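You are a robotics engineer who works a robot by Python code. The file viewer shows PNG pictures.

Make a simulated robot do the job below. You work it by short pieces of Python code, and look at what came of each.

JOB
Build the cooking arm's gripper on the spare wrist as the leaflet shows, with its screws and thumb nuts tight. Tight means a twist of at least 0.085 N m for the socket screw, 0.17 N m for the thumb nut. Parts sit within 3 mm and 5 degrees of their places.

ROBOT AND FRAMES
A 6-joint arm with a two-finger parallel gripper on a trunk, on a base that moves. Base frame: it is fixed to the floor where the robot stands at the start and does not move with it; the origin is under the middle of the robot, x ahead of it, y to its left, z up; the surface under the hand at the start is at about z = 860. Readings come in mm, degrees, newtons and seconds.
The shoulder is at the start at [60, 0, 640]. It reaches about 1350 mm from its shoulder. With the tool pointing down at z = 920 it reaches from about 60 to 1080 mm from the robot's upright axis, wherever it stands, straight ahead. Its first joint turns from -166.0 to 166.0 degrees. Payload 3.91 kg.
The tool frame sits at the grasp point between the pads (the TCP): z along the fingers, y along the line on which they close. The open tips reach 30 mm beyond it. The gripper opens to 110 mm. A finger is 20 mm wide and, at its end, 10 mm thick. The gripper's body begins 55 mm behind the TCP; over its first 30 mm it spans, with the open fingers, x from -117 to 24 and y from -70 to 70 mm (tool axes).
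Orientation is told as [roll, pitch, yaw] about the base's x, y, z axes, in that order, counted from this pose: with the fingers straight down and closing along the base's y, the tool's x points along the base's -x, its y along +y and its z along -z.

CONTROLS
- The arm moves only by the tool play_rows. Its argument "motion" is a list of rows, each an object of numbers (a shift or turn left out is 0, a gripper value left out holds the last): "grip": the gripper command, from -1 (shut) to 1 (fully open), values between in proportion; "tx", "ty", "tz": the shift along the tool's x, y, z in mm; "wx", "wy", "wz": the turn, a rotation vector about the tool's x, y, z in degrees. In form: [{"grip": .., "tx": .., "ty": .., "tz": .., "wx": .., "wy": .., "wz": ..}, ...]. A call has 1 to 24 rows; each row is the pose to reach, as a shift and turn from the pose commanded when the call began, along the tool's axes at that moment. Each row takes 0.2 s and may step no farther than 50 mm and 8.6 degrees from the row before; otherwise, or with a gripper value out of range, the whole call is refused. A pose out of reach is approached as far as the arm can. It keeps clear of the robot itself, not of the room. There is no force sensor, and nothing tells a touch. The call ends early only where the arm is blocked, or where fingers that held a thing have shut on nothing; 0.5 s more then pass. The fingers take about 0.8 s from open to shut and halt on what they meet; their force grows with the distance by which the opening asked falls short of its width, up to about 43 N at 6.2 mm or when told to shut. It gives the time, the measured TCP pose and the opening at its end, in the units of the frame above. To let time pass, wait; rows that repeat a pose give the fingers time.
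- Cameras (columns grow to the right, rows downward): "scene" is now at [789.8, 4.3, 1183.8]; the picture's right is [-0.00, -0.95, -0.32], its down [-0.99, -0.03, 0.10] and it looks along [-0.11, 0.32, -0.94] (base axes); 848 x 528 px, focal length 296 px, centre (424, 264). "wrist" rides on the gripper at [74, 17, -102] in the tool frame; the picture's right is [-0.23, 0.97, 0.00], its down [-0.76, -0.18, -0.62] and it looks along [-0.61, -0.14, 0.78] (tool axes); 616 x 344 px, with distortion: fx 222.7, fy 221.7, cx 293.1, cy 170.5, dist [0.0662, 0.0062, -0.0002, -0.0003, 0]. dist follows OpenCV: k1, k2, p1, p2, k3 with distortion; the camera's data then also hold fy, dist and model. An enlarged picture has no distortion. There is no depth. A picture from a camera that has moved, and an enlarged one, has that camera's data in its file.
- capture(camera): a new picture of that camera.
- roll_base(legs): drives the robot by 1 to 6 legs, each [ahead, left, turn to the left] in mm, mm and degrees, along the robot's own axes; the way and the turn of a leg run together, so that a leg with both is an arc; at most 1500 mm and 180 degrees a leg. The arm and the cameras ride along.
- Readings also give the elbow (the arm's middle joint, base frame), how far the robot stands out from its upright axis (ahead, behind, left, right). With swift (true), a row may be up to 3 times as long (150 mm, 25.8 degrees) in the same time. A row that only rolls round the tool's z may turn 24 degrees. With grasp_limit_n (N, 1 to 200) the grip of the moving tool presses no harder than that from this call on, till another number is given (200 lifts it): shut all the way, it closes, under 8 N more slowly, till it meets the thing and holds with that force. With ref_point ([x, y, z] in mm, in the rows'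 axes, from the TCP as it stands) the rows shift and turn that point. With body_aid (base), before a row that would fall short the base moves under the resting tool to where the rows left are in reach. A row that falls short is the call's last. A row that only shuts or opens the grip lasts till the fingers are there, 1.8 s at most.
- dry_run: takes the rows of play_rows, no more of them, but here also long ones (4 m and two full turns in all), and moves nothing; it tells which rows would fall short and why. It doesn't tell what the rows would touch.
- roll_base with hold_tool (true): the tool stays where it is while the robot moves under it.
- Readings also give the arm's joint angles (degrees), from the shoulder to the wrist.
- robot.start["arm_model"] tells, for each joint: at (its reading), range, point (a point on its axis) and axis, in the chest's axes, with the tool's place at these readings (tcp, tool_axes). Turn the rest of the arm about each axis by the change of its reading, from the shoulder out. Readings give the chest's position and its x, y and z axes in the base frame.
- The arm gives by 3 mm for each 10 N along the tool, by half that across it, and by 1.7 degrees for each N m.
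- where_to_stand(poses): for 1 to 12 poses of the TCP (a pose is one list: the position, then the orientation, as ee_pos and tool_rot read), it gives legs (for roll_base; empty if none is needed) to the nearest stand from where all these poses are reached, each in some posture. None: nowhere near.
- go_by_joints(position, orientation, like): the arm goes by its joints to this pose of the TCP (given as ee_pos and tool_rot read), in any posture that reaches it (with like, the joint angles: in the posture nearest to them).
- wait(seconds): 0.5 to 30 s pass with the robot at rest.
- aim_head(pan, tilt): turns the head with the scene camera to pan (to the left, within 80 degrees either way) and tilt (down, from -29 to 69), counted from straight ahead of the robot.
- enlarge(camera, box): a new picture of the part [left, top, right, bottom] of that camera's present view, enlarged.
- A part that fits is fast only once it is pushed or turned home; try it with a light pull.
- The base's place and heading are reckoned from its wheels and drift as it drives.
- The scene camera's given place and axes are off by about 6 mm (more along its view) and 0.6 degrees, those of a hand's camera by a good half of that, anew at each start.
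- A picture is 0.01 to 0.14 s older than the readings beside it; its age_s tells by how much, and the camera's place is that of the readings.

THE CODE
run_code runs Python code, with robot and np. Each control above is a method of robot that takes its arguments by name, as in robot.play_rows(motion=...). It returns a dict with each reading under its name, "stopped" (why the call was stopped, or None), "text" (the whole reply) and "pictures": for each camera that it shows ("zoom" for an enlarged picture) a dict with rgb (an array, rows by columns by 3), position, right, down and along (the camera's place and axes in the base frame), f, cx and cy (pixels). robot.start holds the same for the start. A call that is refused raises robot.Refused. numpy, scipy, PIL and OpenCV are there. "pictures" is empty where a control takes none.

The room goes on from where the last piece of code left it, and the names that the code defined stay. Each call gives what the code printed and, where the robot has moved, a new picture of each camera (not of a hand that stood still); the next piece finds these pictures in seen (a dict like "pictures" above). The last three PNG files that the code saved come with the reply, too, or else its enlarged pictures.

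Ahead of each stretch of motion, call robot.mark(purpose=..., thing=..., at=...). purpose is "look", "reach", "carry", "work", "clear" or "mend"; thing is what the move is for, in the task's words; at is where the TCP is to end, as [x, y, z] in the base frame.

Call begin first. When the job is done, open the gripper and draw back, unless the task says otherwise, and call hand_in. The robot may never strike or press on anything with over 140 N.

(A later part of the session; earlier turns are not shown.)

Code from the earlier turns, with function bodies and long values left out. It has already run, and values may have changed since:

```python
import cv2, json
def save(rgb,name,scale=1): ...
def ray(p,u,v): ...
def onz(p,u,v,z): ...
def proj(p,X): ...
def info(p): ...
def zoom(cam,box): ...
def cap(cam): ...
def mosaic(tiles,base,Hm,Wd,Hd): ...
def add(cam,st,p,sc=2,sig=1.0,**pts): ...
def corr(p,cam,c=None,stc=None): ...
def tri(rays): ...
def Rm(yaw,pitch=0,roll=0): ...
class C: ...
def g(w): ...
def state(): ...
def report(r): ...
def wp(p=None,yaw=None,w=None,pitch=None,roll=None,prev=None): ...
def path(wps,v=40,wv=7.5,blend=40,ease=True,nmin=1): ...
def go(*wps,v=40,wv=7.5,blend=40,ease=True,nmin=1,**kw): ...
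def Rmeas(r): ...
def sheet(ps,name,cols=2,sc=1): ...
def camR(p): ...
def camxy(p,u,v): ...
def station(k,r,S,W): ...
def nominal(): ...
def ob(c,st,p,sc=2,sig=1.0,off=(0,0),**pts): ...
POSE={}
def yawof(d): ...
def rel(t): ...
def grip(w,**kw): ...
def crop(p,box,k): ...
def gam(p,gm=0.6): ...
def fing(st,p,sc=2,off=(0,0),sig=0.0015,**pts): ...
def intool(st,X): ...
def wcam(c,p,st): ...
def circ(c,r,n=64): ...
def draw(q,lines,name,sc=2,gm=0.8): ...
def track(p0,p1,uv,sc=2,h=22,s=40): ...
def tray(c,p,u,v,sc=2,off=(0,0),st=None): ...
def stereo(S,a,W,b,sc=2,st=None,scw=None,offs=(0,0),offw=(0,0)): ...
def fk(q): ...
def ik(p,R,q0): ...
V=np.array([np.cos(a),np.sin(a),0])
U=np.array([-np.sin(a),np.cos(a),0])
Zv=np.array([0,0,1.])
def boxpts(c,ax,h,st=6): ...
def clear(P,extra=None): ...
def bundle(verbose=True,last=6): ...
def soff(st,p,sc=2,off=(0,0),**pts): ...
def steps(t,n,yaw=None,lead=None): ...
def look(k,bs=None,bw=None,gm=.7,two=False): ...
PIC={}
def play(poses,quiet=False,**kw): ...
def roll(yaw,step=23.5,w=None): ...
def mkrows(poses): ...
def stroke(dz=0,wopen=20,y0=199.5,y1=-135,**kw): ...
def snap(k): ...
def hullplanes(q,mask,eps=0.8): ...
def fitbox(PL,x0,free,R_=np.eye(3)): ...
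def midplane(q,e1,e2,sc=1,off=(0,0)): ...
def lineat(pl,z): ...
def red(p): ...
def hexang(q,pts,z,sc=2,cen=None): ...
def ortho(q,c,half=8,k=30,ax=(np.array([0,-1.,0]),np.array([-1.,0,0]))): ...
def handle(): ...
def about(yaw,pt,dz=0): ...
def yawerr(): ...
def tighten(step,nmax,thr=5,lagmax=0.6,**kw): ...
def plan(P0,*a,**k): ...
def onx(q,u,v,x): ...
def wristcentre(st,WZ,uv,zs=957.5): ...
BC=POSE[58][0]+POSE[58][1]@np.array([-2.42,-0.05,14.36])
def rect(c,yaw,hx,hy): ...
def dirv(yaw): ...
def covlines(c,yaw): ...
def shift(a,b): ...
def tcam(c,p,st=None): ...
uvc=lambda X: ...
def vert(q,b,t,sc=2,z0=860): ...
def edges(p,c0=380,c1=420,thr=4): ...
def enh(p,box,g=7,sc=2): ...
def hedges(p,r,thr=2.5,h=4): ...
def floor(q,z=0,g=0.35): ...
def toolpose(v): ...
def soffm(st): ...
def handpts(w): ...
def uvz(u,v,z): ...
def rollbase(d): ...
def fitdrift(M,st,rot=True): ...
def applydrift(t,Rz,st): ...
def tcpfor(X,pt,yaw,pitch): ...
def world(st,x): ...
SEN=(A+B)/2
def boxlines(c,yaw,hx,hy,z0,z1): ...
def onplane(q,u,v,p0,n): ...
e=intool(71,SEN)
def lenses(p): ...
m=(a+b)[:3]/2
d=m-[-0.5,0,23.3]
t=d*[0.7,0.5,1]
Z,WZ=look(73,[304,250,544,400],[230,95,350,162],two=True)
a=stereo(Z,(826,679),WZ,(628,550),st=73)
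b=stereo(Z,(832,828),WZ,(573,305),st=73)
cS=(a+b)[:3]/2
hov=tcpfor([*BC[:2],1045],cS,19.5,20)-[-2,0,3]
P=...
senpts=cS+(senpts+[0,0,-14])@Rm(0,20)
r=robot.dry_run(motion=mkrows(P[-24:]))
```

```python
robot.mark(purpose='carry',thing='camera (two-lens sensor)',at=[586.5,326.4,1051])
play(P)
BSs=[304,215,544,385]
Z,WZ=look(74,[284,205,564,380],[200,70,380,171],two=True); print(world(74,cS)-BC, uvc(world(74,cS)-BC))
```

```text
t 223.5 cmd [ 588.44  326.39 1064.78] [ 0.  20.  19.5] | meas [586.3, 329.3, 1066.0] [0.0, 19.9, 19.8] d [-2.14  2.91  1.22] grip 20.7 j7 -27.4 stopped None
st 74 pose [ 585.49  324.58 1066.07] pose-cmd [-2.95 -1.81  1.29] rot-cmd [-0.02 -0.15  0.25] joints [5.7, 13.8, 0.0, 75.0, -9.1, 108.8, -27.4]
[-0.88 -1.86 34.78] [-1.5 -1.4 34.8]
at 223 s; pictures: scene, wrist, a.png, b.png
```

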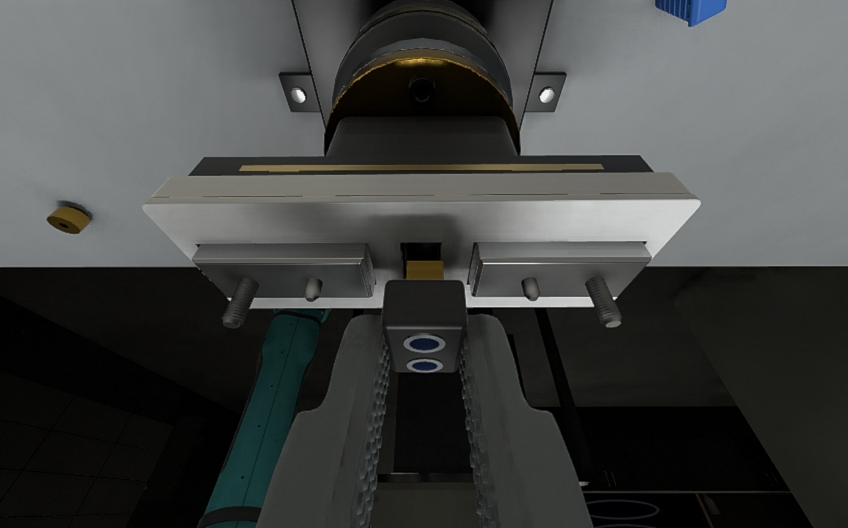

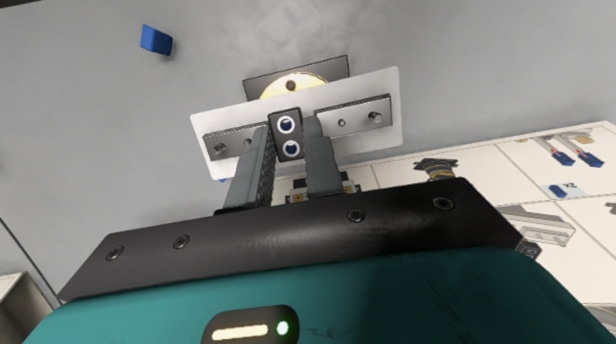

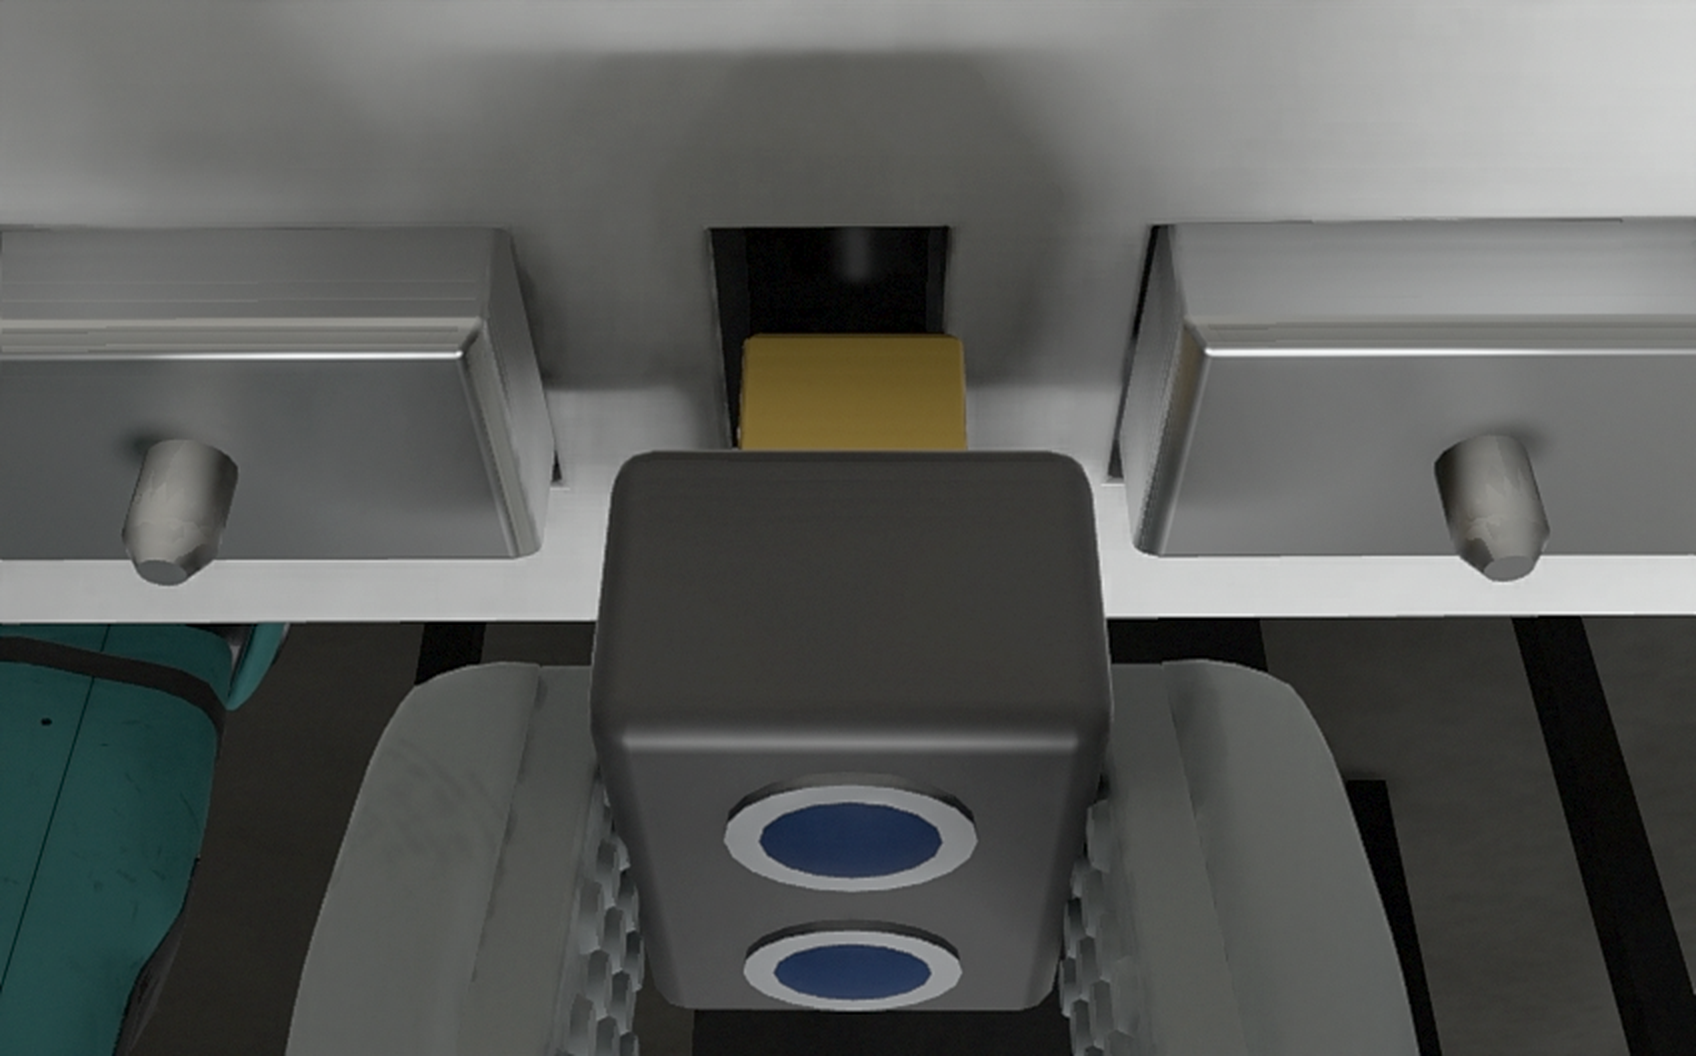

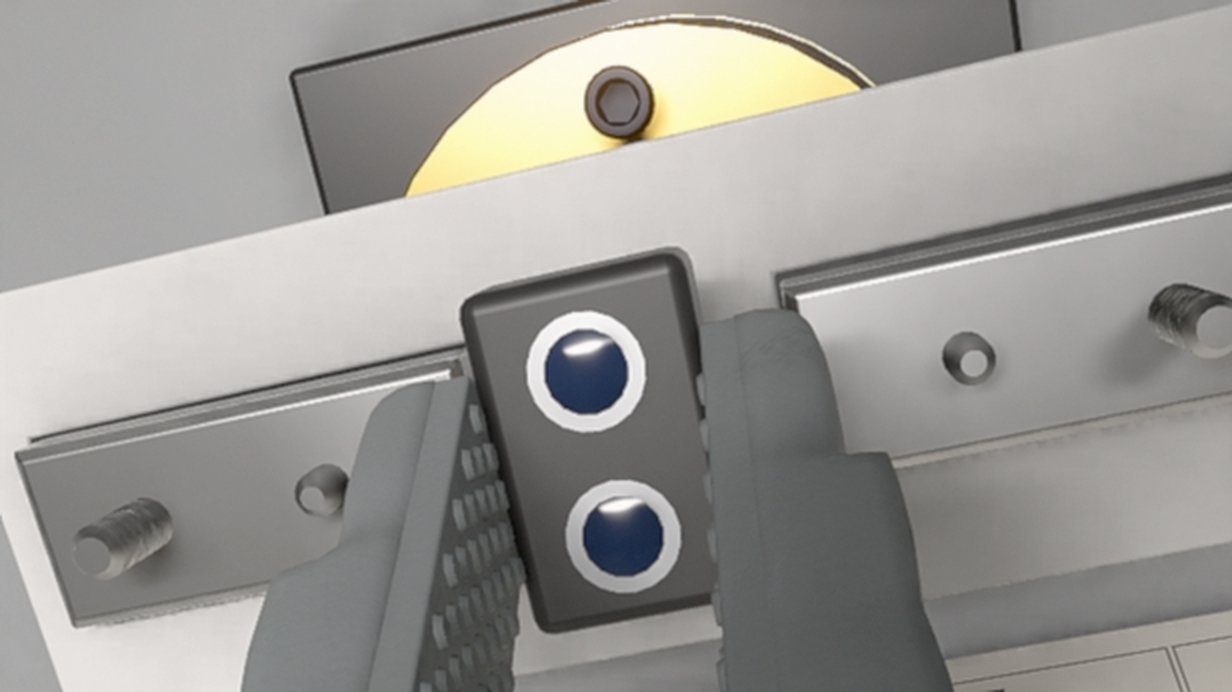

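```python
def rw(st,x): return POSE[st][1]@np.array(x[:3])
def uvf(X): return np.array([X@U,X@V,X[2]])
pl=stereo(Z,(162,572),WZ,(973,363),st=74); pr=stereo(Z,(1509,568),WZ,(312,497),st=74)
a=stereo(Z,(850,841),WZ,(623,536),st=74); b=stereo(Z,(853,973),WZ,(586,372),st=74); cS=(a+b)[:3]/2
print(pl,pr,a,b,cS); print('target-lens',uvf(rw(74,(pl+pr)[:3]/2-cS)),'pins',uvf(rw(74,pl-pr)),'lens',uvf(rw(74,a-b)))
q=wcam('s',Z,74); Lw=world(74,cS); Pc=world(74,(pl+pr)/2); print(Pc)
print('window',[uvf(onz(q,u/2,v/2,Pc[2]-13.2)-Pc) for u,v in ((708,229),(950,226))])
print('plug',[uvf(onplane(q,u/2,v/2,Lw+10.6*V,V)-Lw) for u,v in ((744,336),(963,336),(740,448),(967,448))])
print('body',[uvf(onplane(q,u/2,v/2,Lw+15.5*V,V)-Lw) for u,v in ((611,500),(1092,500),(592,700),(1111,700))])
```

```text
[-6.23 36.79 41.45  0.29] [ -6.09 -35.1   41.59   0.18] [-6.41 -0.04 21.9   0.12] [ 8.56 -0.08 27.36  0.17] [ 1.07 -0.06 24.63]
target-lens [  0.89   1.06 -18.35] pins [71.9  -0.14 -0.01] lens [ 0.11 15.94  0.05]
[ 577.39  322.52 1024.93]
window [array([  6.51,  12.45, -13.2 ]), array([ -6.22,  12.64, -13.2 ])]
plug [array([  5.46,  10.6 , -26.63]), array([ -5.95,  10.6 , -26.6 ]), array([  5.41,  10.6 , -19.39]), array([ -5.84,  10.6 , -19.36])]
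body [array([ 10.75,  15.5 , -12.89]), array([-10.95,  15.5 , -12.84]), array([10.71, 15.5 , -2.82]), array([-10.86,  15.5 ,  -2.77])]
at 223 s; pictures: none, as the robot has not moved
```

```python
def wsteps(d,n,lead=1,yaw=None):
    d=d[0]*U+d[1]*V+d[2]*Zv; out=[]
    for i in range(1,n+1):
        fl=min(1,i/lead); out.append(wp(p=C.p+d*[fl,fl,i/n],yaw=None if yaw is None else C.e[0]+(yaw-C.e[0])*fl))
    return out
play(wsteps([0.7,0.7,-4],2,yaw=19.45))
BS5,BW5=[284,205,564,380],[200,70,380,171]
Z,WZ=look(75,BS5,BW5,two=True)
def pinoff(k,k0=74):
    Z,WZ=PIC[k][2:]; Z0,WZ0=PIC[k0][2:]
    pl=stereo(Z,track(Z0,Z,(162,572)),WZ,track(WZ0,WZ,(973,363)),st=k); print(pl)
    return uvf(rw(k,pl[:3]-cS))-[35.95,-0.07,0]
print(uvf(Pc-world(75,cS)))
```

```text
t 224.2 cmd [ 588.87  327.28 1060.78] [ 0.   20.   19.45] | meas [588.3, 330.7, 1063.2] [0.0, 19.9, 19.8] d [-0.57  3.42  2.42] grip 20.7 j7 -27.3 stopped None
st 75 pose [ 587.1   325.64 1062.54] pose-cmd [-1.77 -1.64  1.76] rot-cmd [ 0.05 -0.1   0.33] joints [5.6, 13.9, 0.0, 75.2, -9.0, 108.5, -27.3]
[  0.39  -0.81 -14.82]
at 224 s; pictures: scene, wrist, a.png, b.png
```

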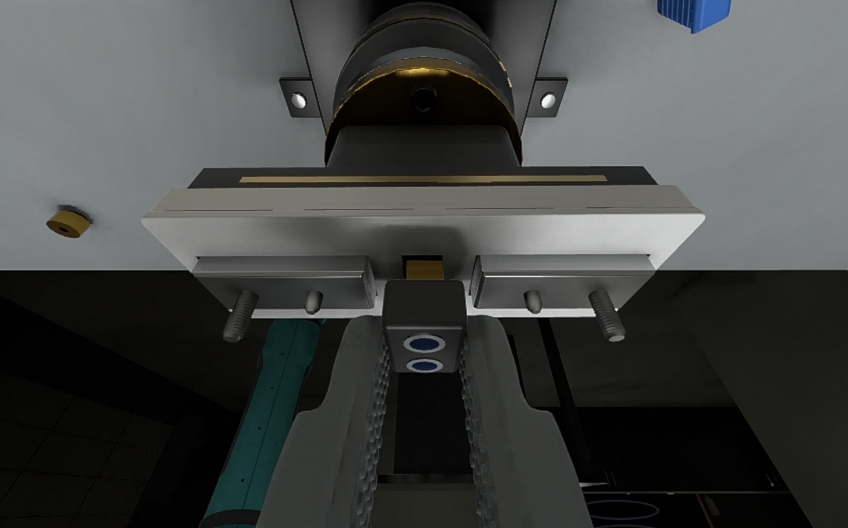

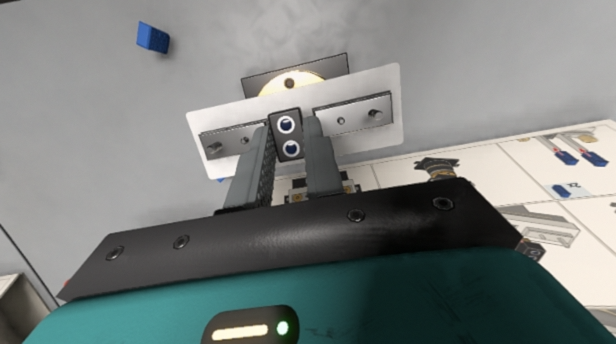

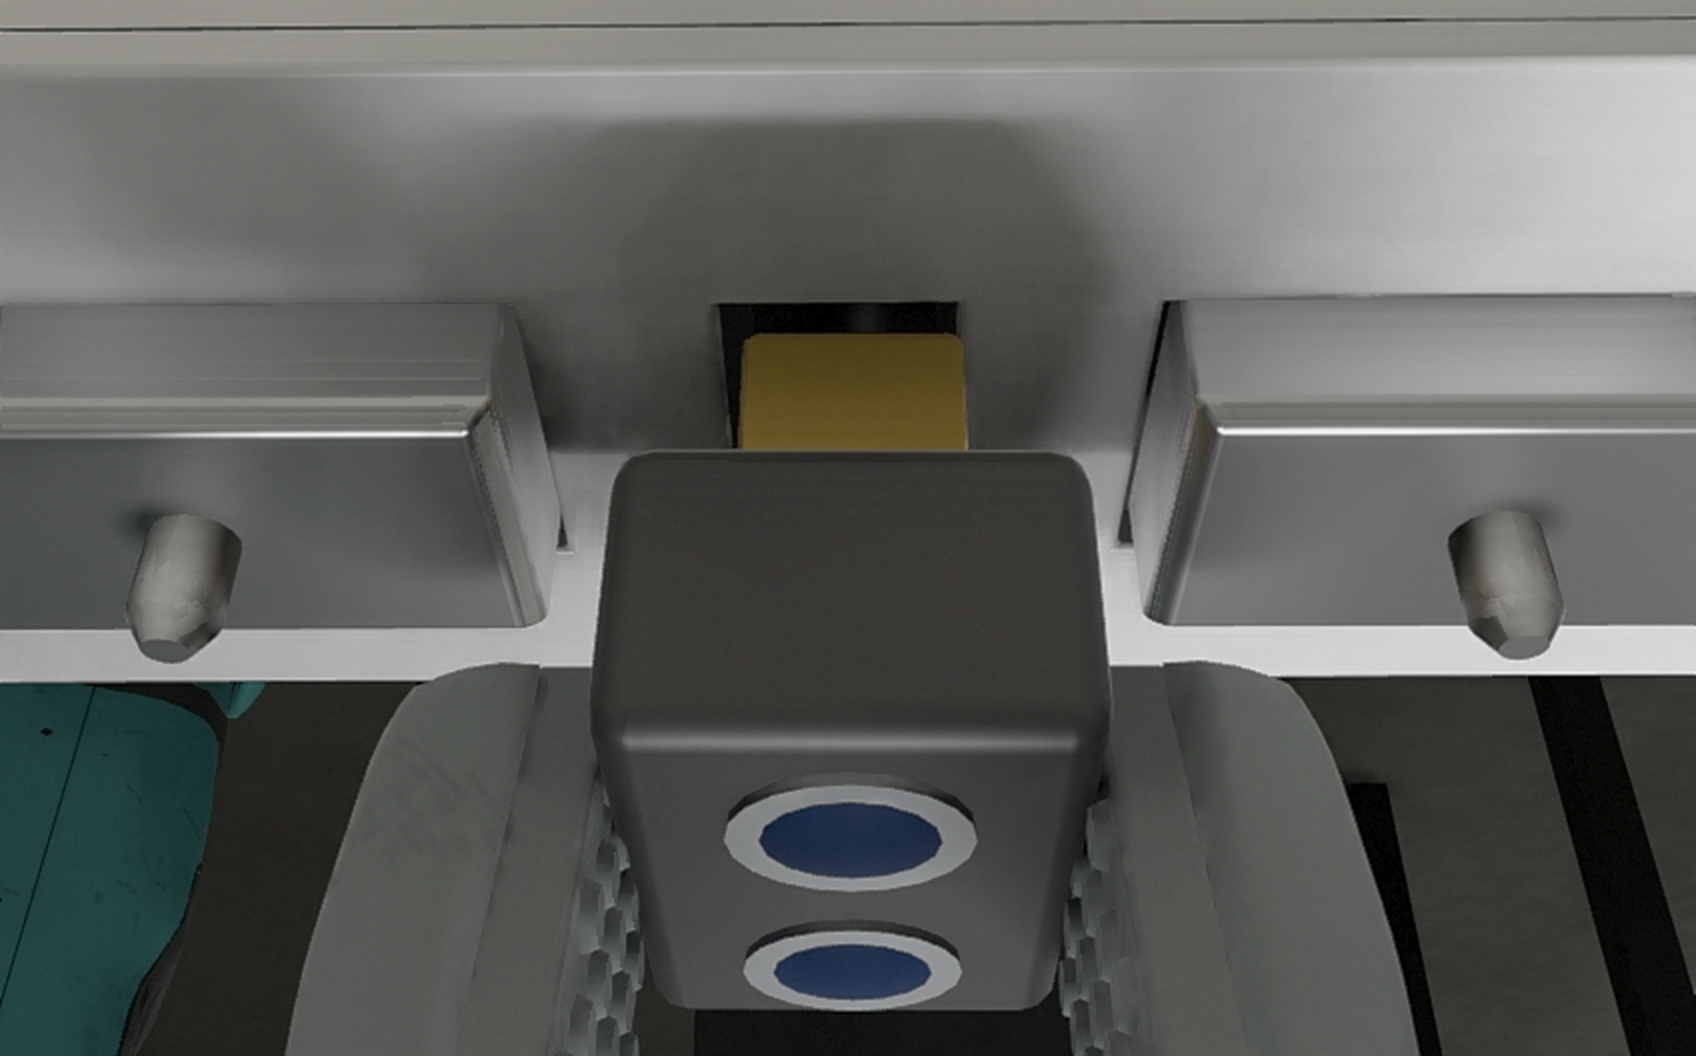

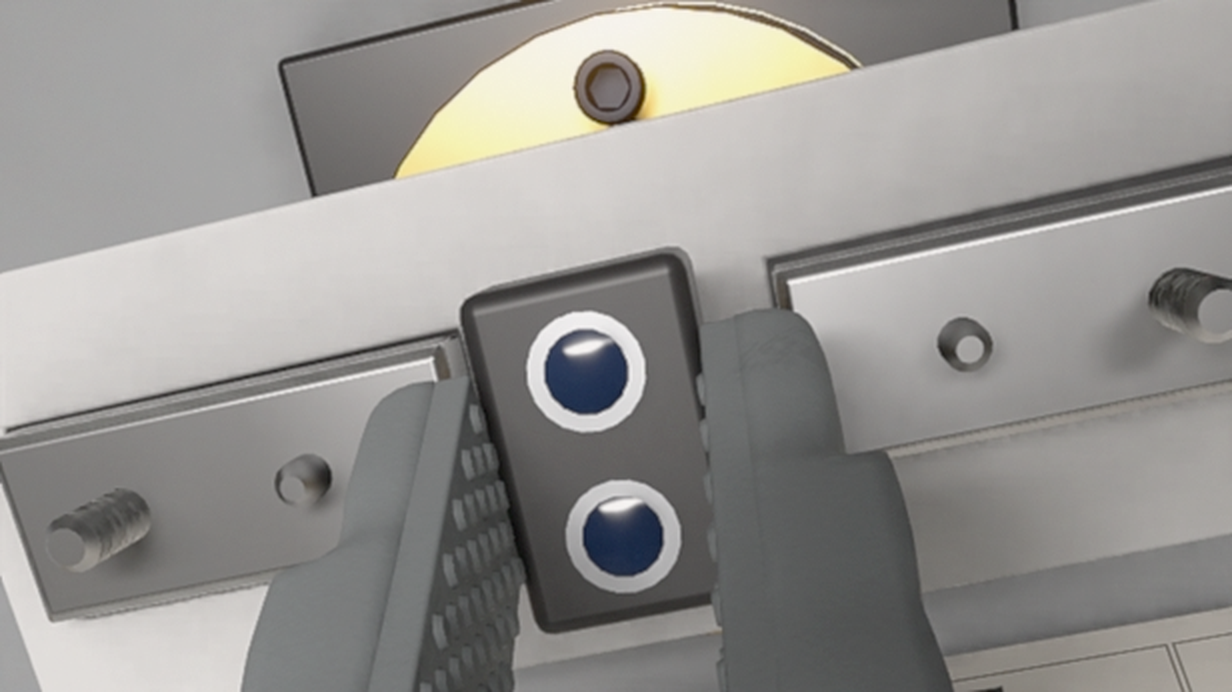

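```python
pl=stereo(Z,(167,650),WZ,(970,349),st=75); pr=stereo(Z,(1522,647),WZ,(292,488),st=75); e=uvf(rw(75,(pl+pr)[:3]/2-cS)); print(e)
play(wsteps([(e[0]+0.25)*0.8,(e[1]+0.2)*0.6,-0.8],1))
Z,WZ=look(76,BS5,BW5,two=True)
pl=stereo(Z,track(PIC[75][2],Z,(167,650)),WZ,track(PIC[75][3],WZ,(970,349),h=12,s=20),st=76); pr=stereo(Z,track(PIC[75][2],Z,(1522,647)),WZ,track(PIC[75][3],WZ,(292,488),h=12,s=20),st=76); e=uvf(rw(76,(pl+pr)[:3]/2-cS)); print(e)
```

```text
[  0.4   -0.9  -14.69]
t 224.8 cmd [ 588.29  327.64 1059.98] [ 0.   20.   19.45] | meas [589.1, 330.6, 1061.5] [0.0, 19.9, 19.8] d [0.81 2.96 1.52] grip 20.7 j7 -27.2 stopped None
st 76 pose [ 587.86  326.27 1061.72] pose-cmd [-0.43 -1.36  1.74] rot-cmd [ 0.02 -0.09  0.35] joints [5.5, 14.0, 0.0, 75.2, -9.0, 108.5, -27.2]
[  0.07  -1.65 -14.42]
at 225 s; pictures: scene, wrist, a.png, b.png
```

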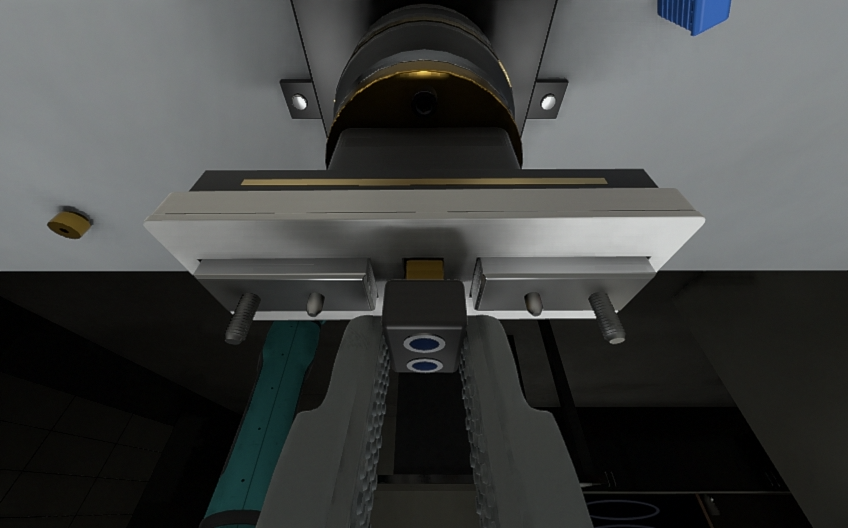

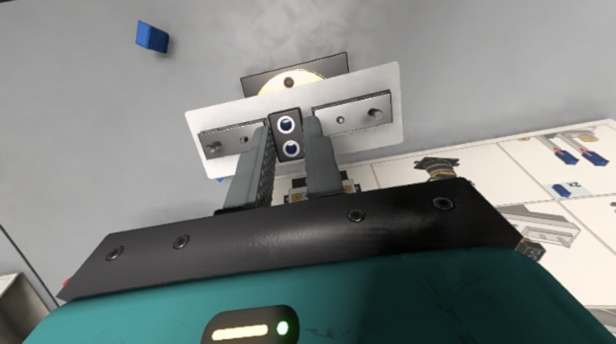

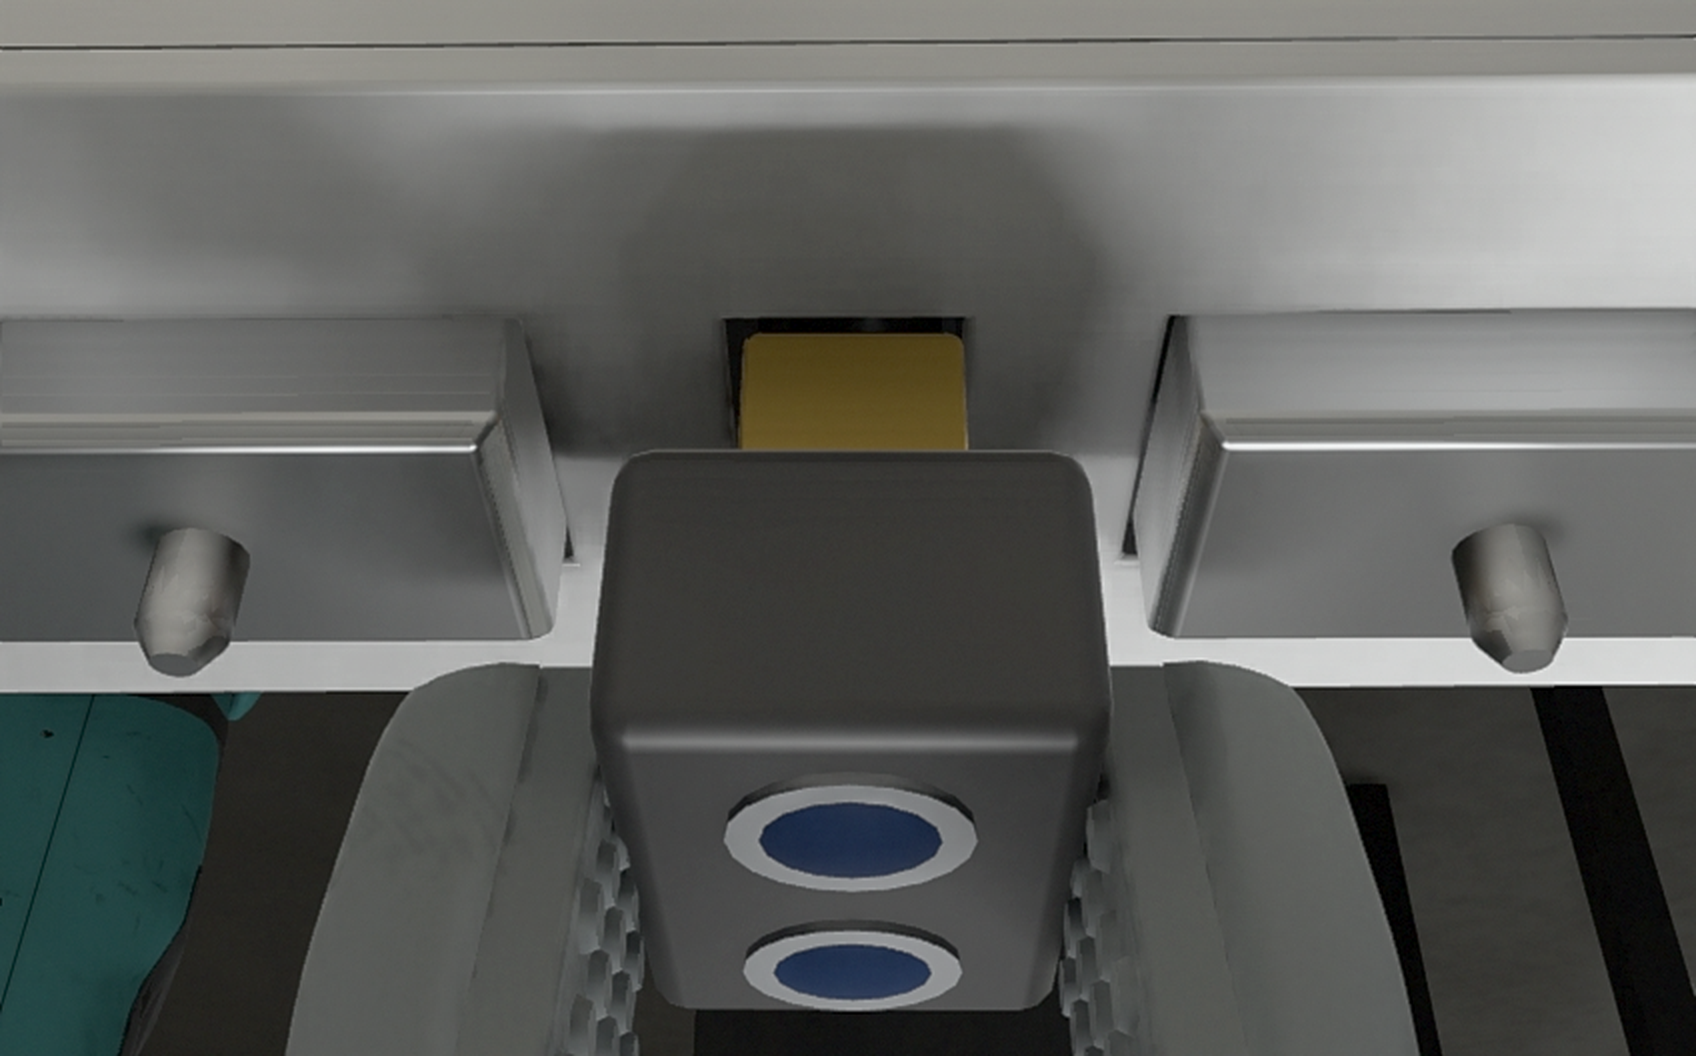

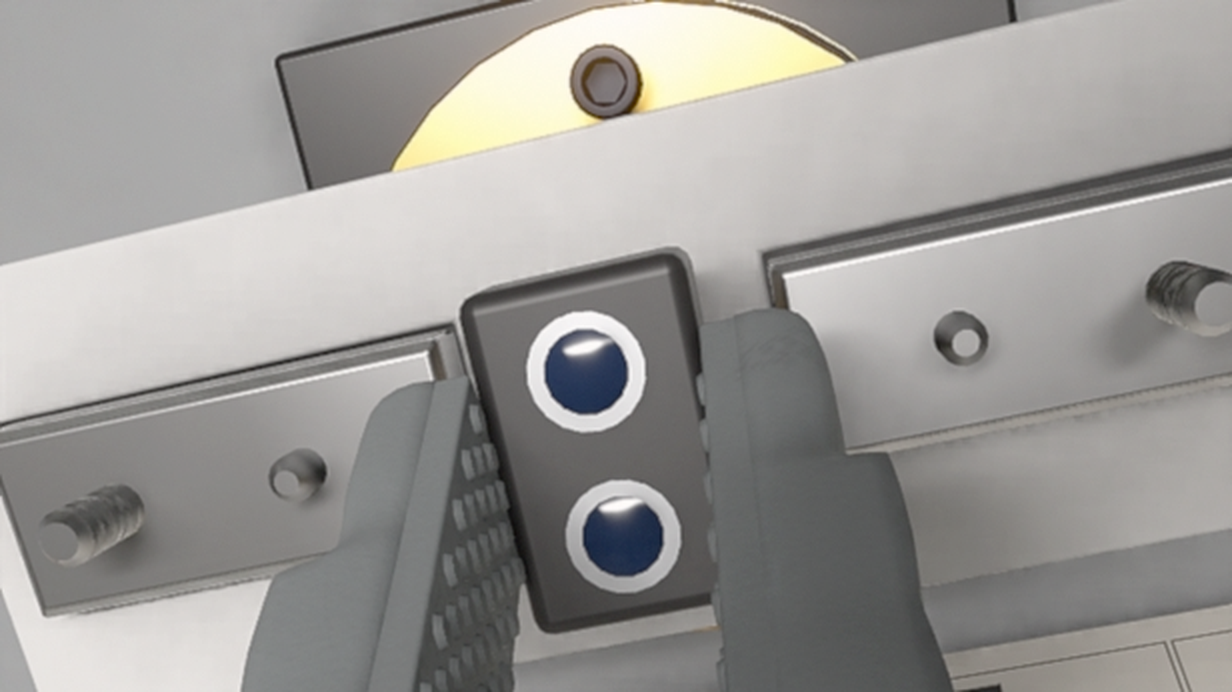

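```python
TR={75:[(167,650),(970,349),(1522,647),(292,488)]}
def pins(k,k0,s=40):
    Z,WZ=PIC[k][2:]; Z0,W0=PIC[k0][2:]; t=TR[k0]
    TR[k]=[track(Z0,Z,t[0],s=s),track(W0,WZ,t[1],h=12,s=25),track(Z0,Z,t[2],s=s),track(W0,WZ,t[3],h=12,s=25)]; t=TR[k]
    pl=stereo(Z,t[0],WZ,t[1],st=k); pr=stereo(Z,t[2],WZ,t[3],st=k); e=uvf(rw(k,(pl+pr)[:3]/2-cS)); print('e',e,pl[3],pr[3]); return e
pins(76,75)
play(wsteps([0.15,-1.2,0],1)); Z,WZ=look(77,BS5,BW5); e=pins(77,76)
```

```text
e [  0.07  -1.65 -14.42] 0.3513930680815818 0.10207401793917958
t 225.4 cmd [ 587.11  327.38 1059.98] [ 0.   20.   19.45] | meas [587.0, 331.5, 1062.1] [0.0, 19.9, 19.8] d [-0.11  4.12  2.12] grip 20.7 j7 -27.2 stopped None
st 77 pose [ 585.76  326.68 1061.85] pose-cmd [-1.35 -0.69  1.87] rot-cmd [ 0.02 -0.14  0.31] joints [5.5, 13.8, 0.0, 75.4, -9.0, 108.3, -27.2]
a.png cell 900 600
e [ -0.5   -0.15 -14.08] 0.3397516955977534 0.04820250051124047
at 225 s; pictures: scene, wrist, a.png
```

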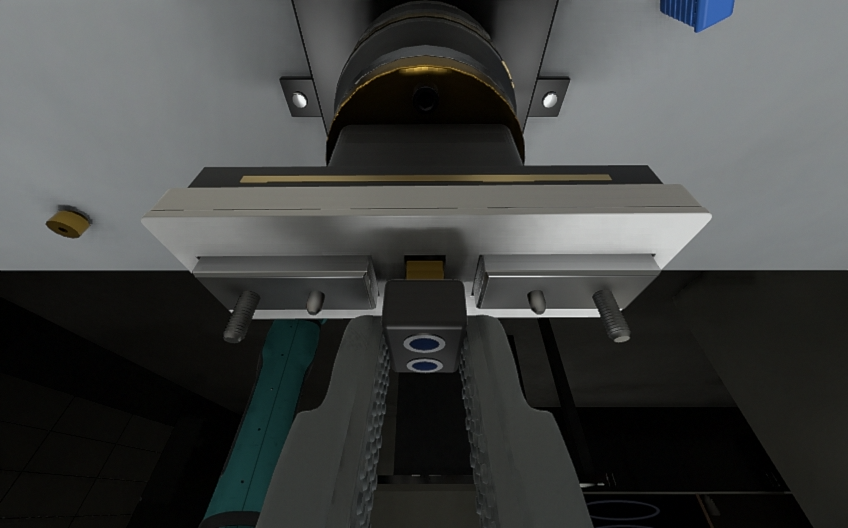

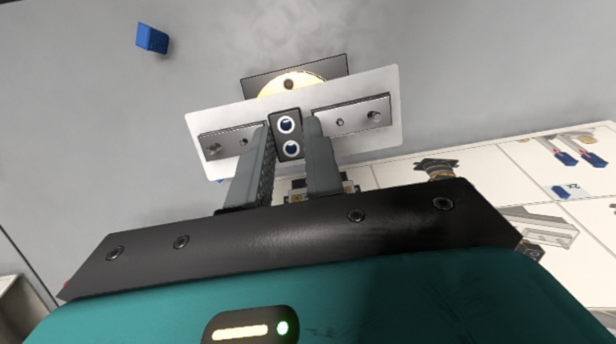

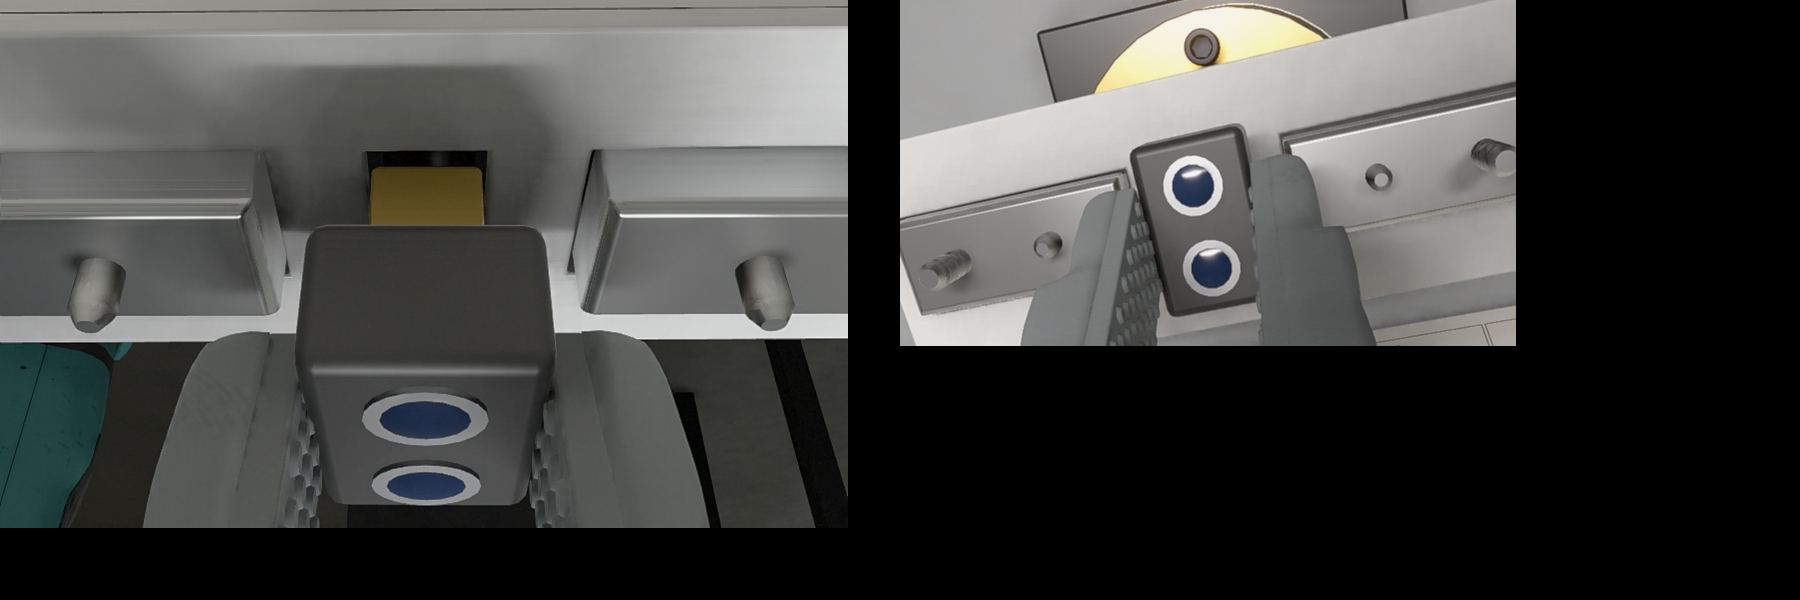

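```python
play(wsteps([-0.15,-0.1,-7],3)); Z,WZ=look(78,BS5,BW5); e=pins(78,77,s=90)
```

```text
t 226.4 cmd [ 587.07  327.2  1052.98] [ 0.   20.   19.45] | meas [586.5, 330.5, 1055.4] [0.0, 19.9, 19.8] d [-0.57  3.3   2.42] grip 20.7 j7 -27.1 stopped None
st 78 pose [ 585.97  325.99 1054.79] pose-cmd [-1.1  -1.21  1.81] rot-cmd [ 0.   -0.14  0.34] joints [5.6, 13.8, 0.0, 76.2, -9.0, 107.6, -27.1]
a.png cell 900 600
e [-3.3  -0.15 -8.95] 9.039932277032207 3.851598862459373
at 226 s; pictures: scene, wrist, a.png
```

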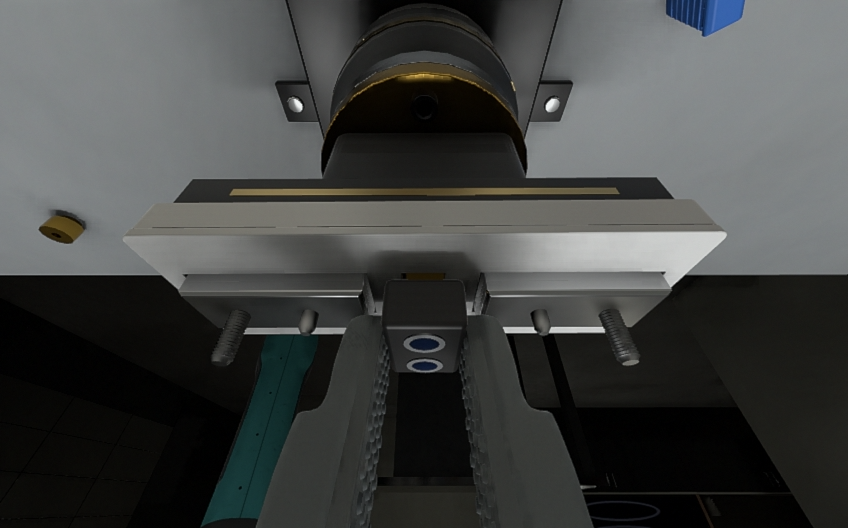

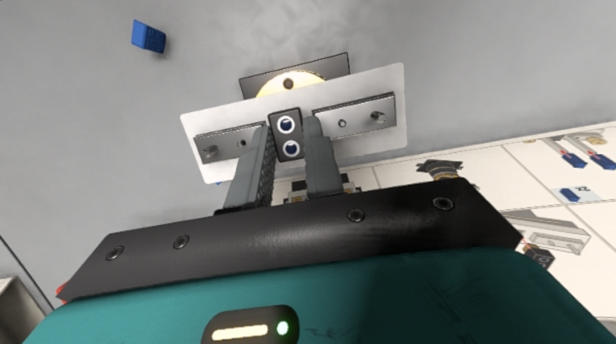

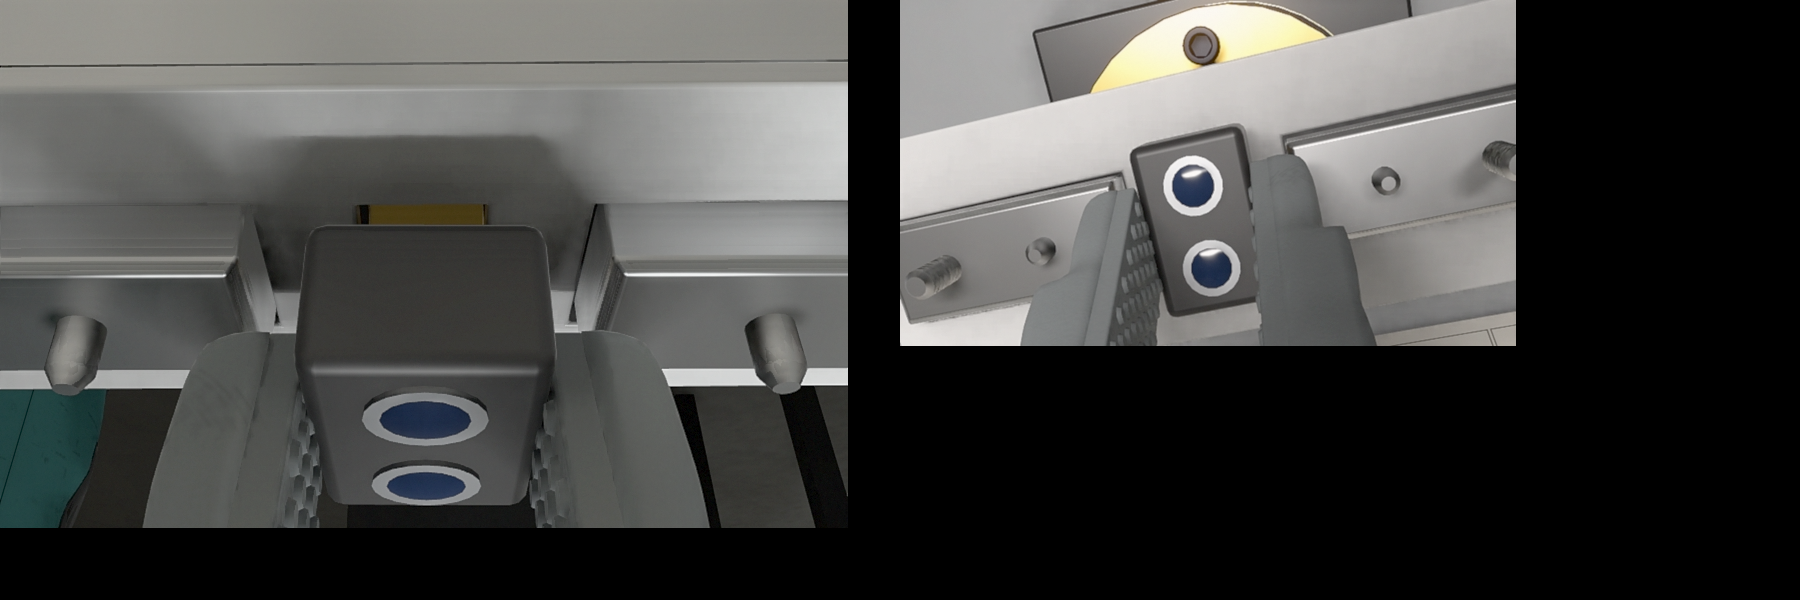

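```python
robot.mark(purpose='work',thing='camera (two-lens sensor)',at=[586,326,1051])
p0=C.p.copy()
play([wp(p=p0+[0,0,-3.5]),wp(p=p0+[0,0,-7]-0.55*V),wp(p=p0+[0,0,-11]-1.2*V)]); Z,WZ=look(79,BS5,BW5,two=True)
```

```text
t 227.3 cmd [ 585.94  326.8  1041.98] [ 0.   20.   19.45] | meas [586.1, 330.5, 1050.0] [0.1, 19.9, 19.8] d [0.16 3.7  8.02] grip 20.7 j7 -27.0 stopped None
st 79 pose [ 585.45  325.86 1050.15] pose-cmd [-0.48 -0.94  8.17] rot-cmd [ 0.09 -0.09  0.32] joints [5.6, 13.7, 0.0, 76.8, -8.9, 107.1, -27.0]
at 227 s; pictures: scene, wrist, a.png, b.png
```

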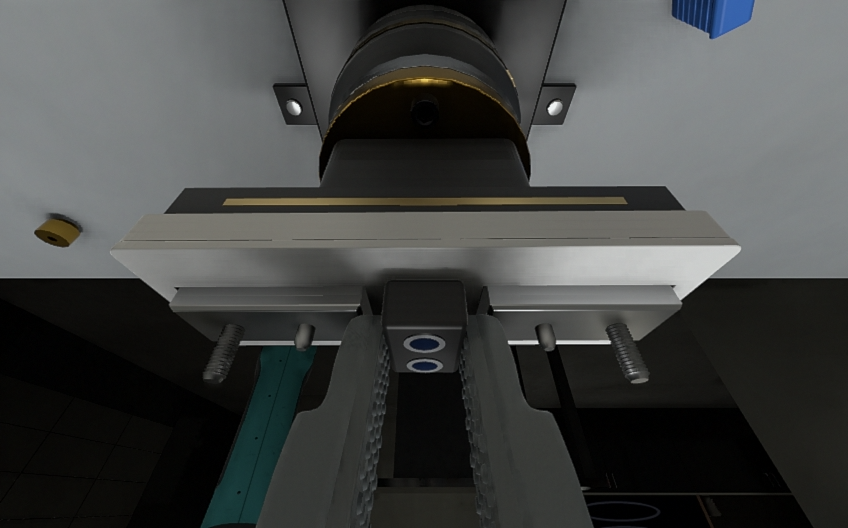

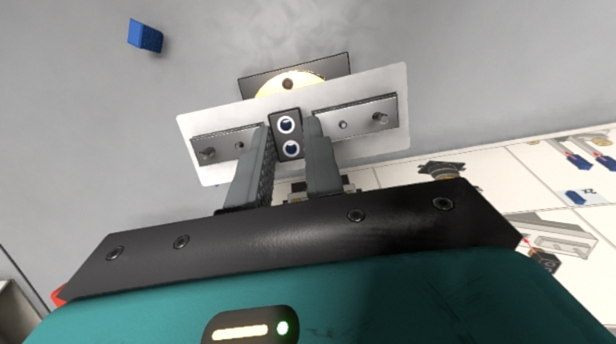

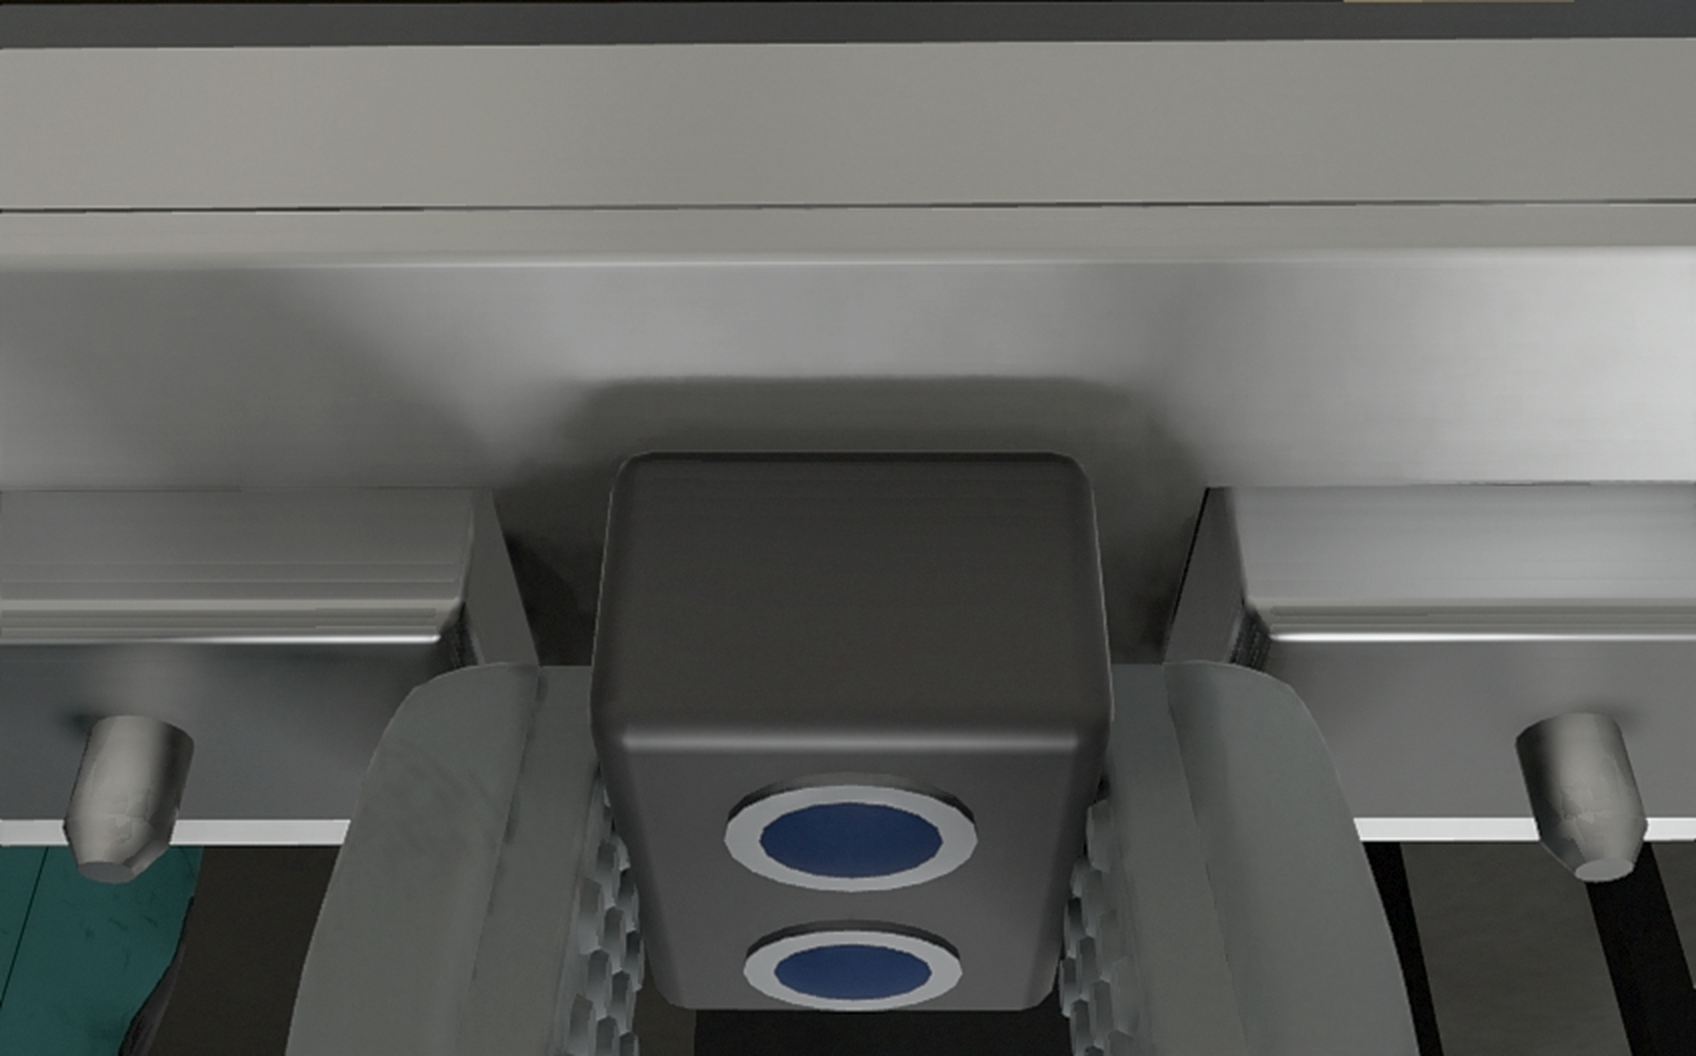

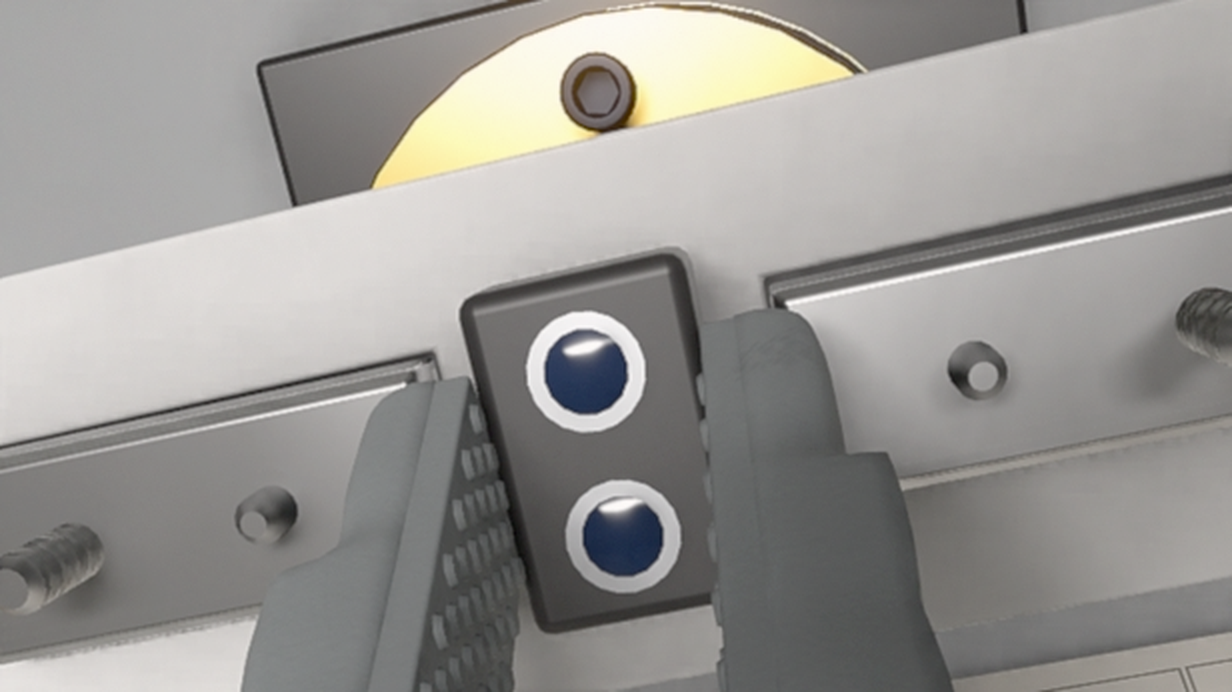

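```python
TR[79]=[(108,872),(983,377),(1603,870),(252,526)]
pl=stereo(Z,TR[79][0],WZ,TR[79][1],st=79); pr=stereo(Z,TR[79][2],WZ,TR[79][3],st=79); print(uvf(rw(79,(pl+pr)[:3]/2-cS)))
play([wp(p=[*(p0-0.5*V)[:2],1046.5]),wp(p=[*p0[:2],1049.7])]); Z,WZ=look(80,BS5,BW5); e=pins(80,79)
```

```text
[-0.15  0.15 -1.93]
t 228.0 cmd [ 587.07  327.2  1049.7 ] [ 0.   20.   19.45] | meas [586.1, 330.5, 1050.0] [0.1, 19.9, 19.8] d [-0.97  3.3   0.3 ] grip 20.7 j7 -27.1 stopped None
st 80 pose [ 585.5   325.84 1050.15] pose-cmd [-1.57 -1.37  0.45] rot-cmd [ 0.1  -0.07  0.32] joints [5.6, 13.7, 0.0, 76.8, -8.9, 107.1, -27.1]
a.png cell 900 600
e [-0.14  0.14 -1.94] 0.3348093427015117 0.20568985838783888
at 228 s; pictures: scene, wrist, a.png
```

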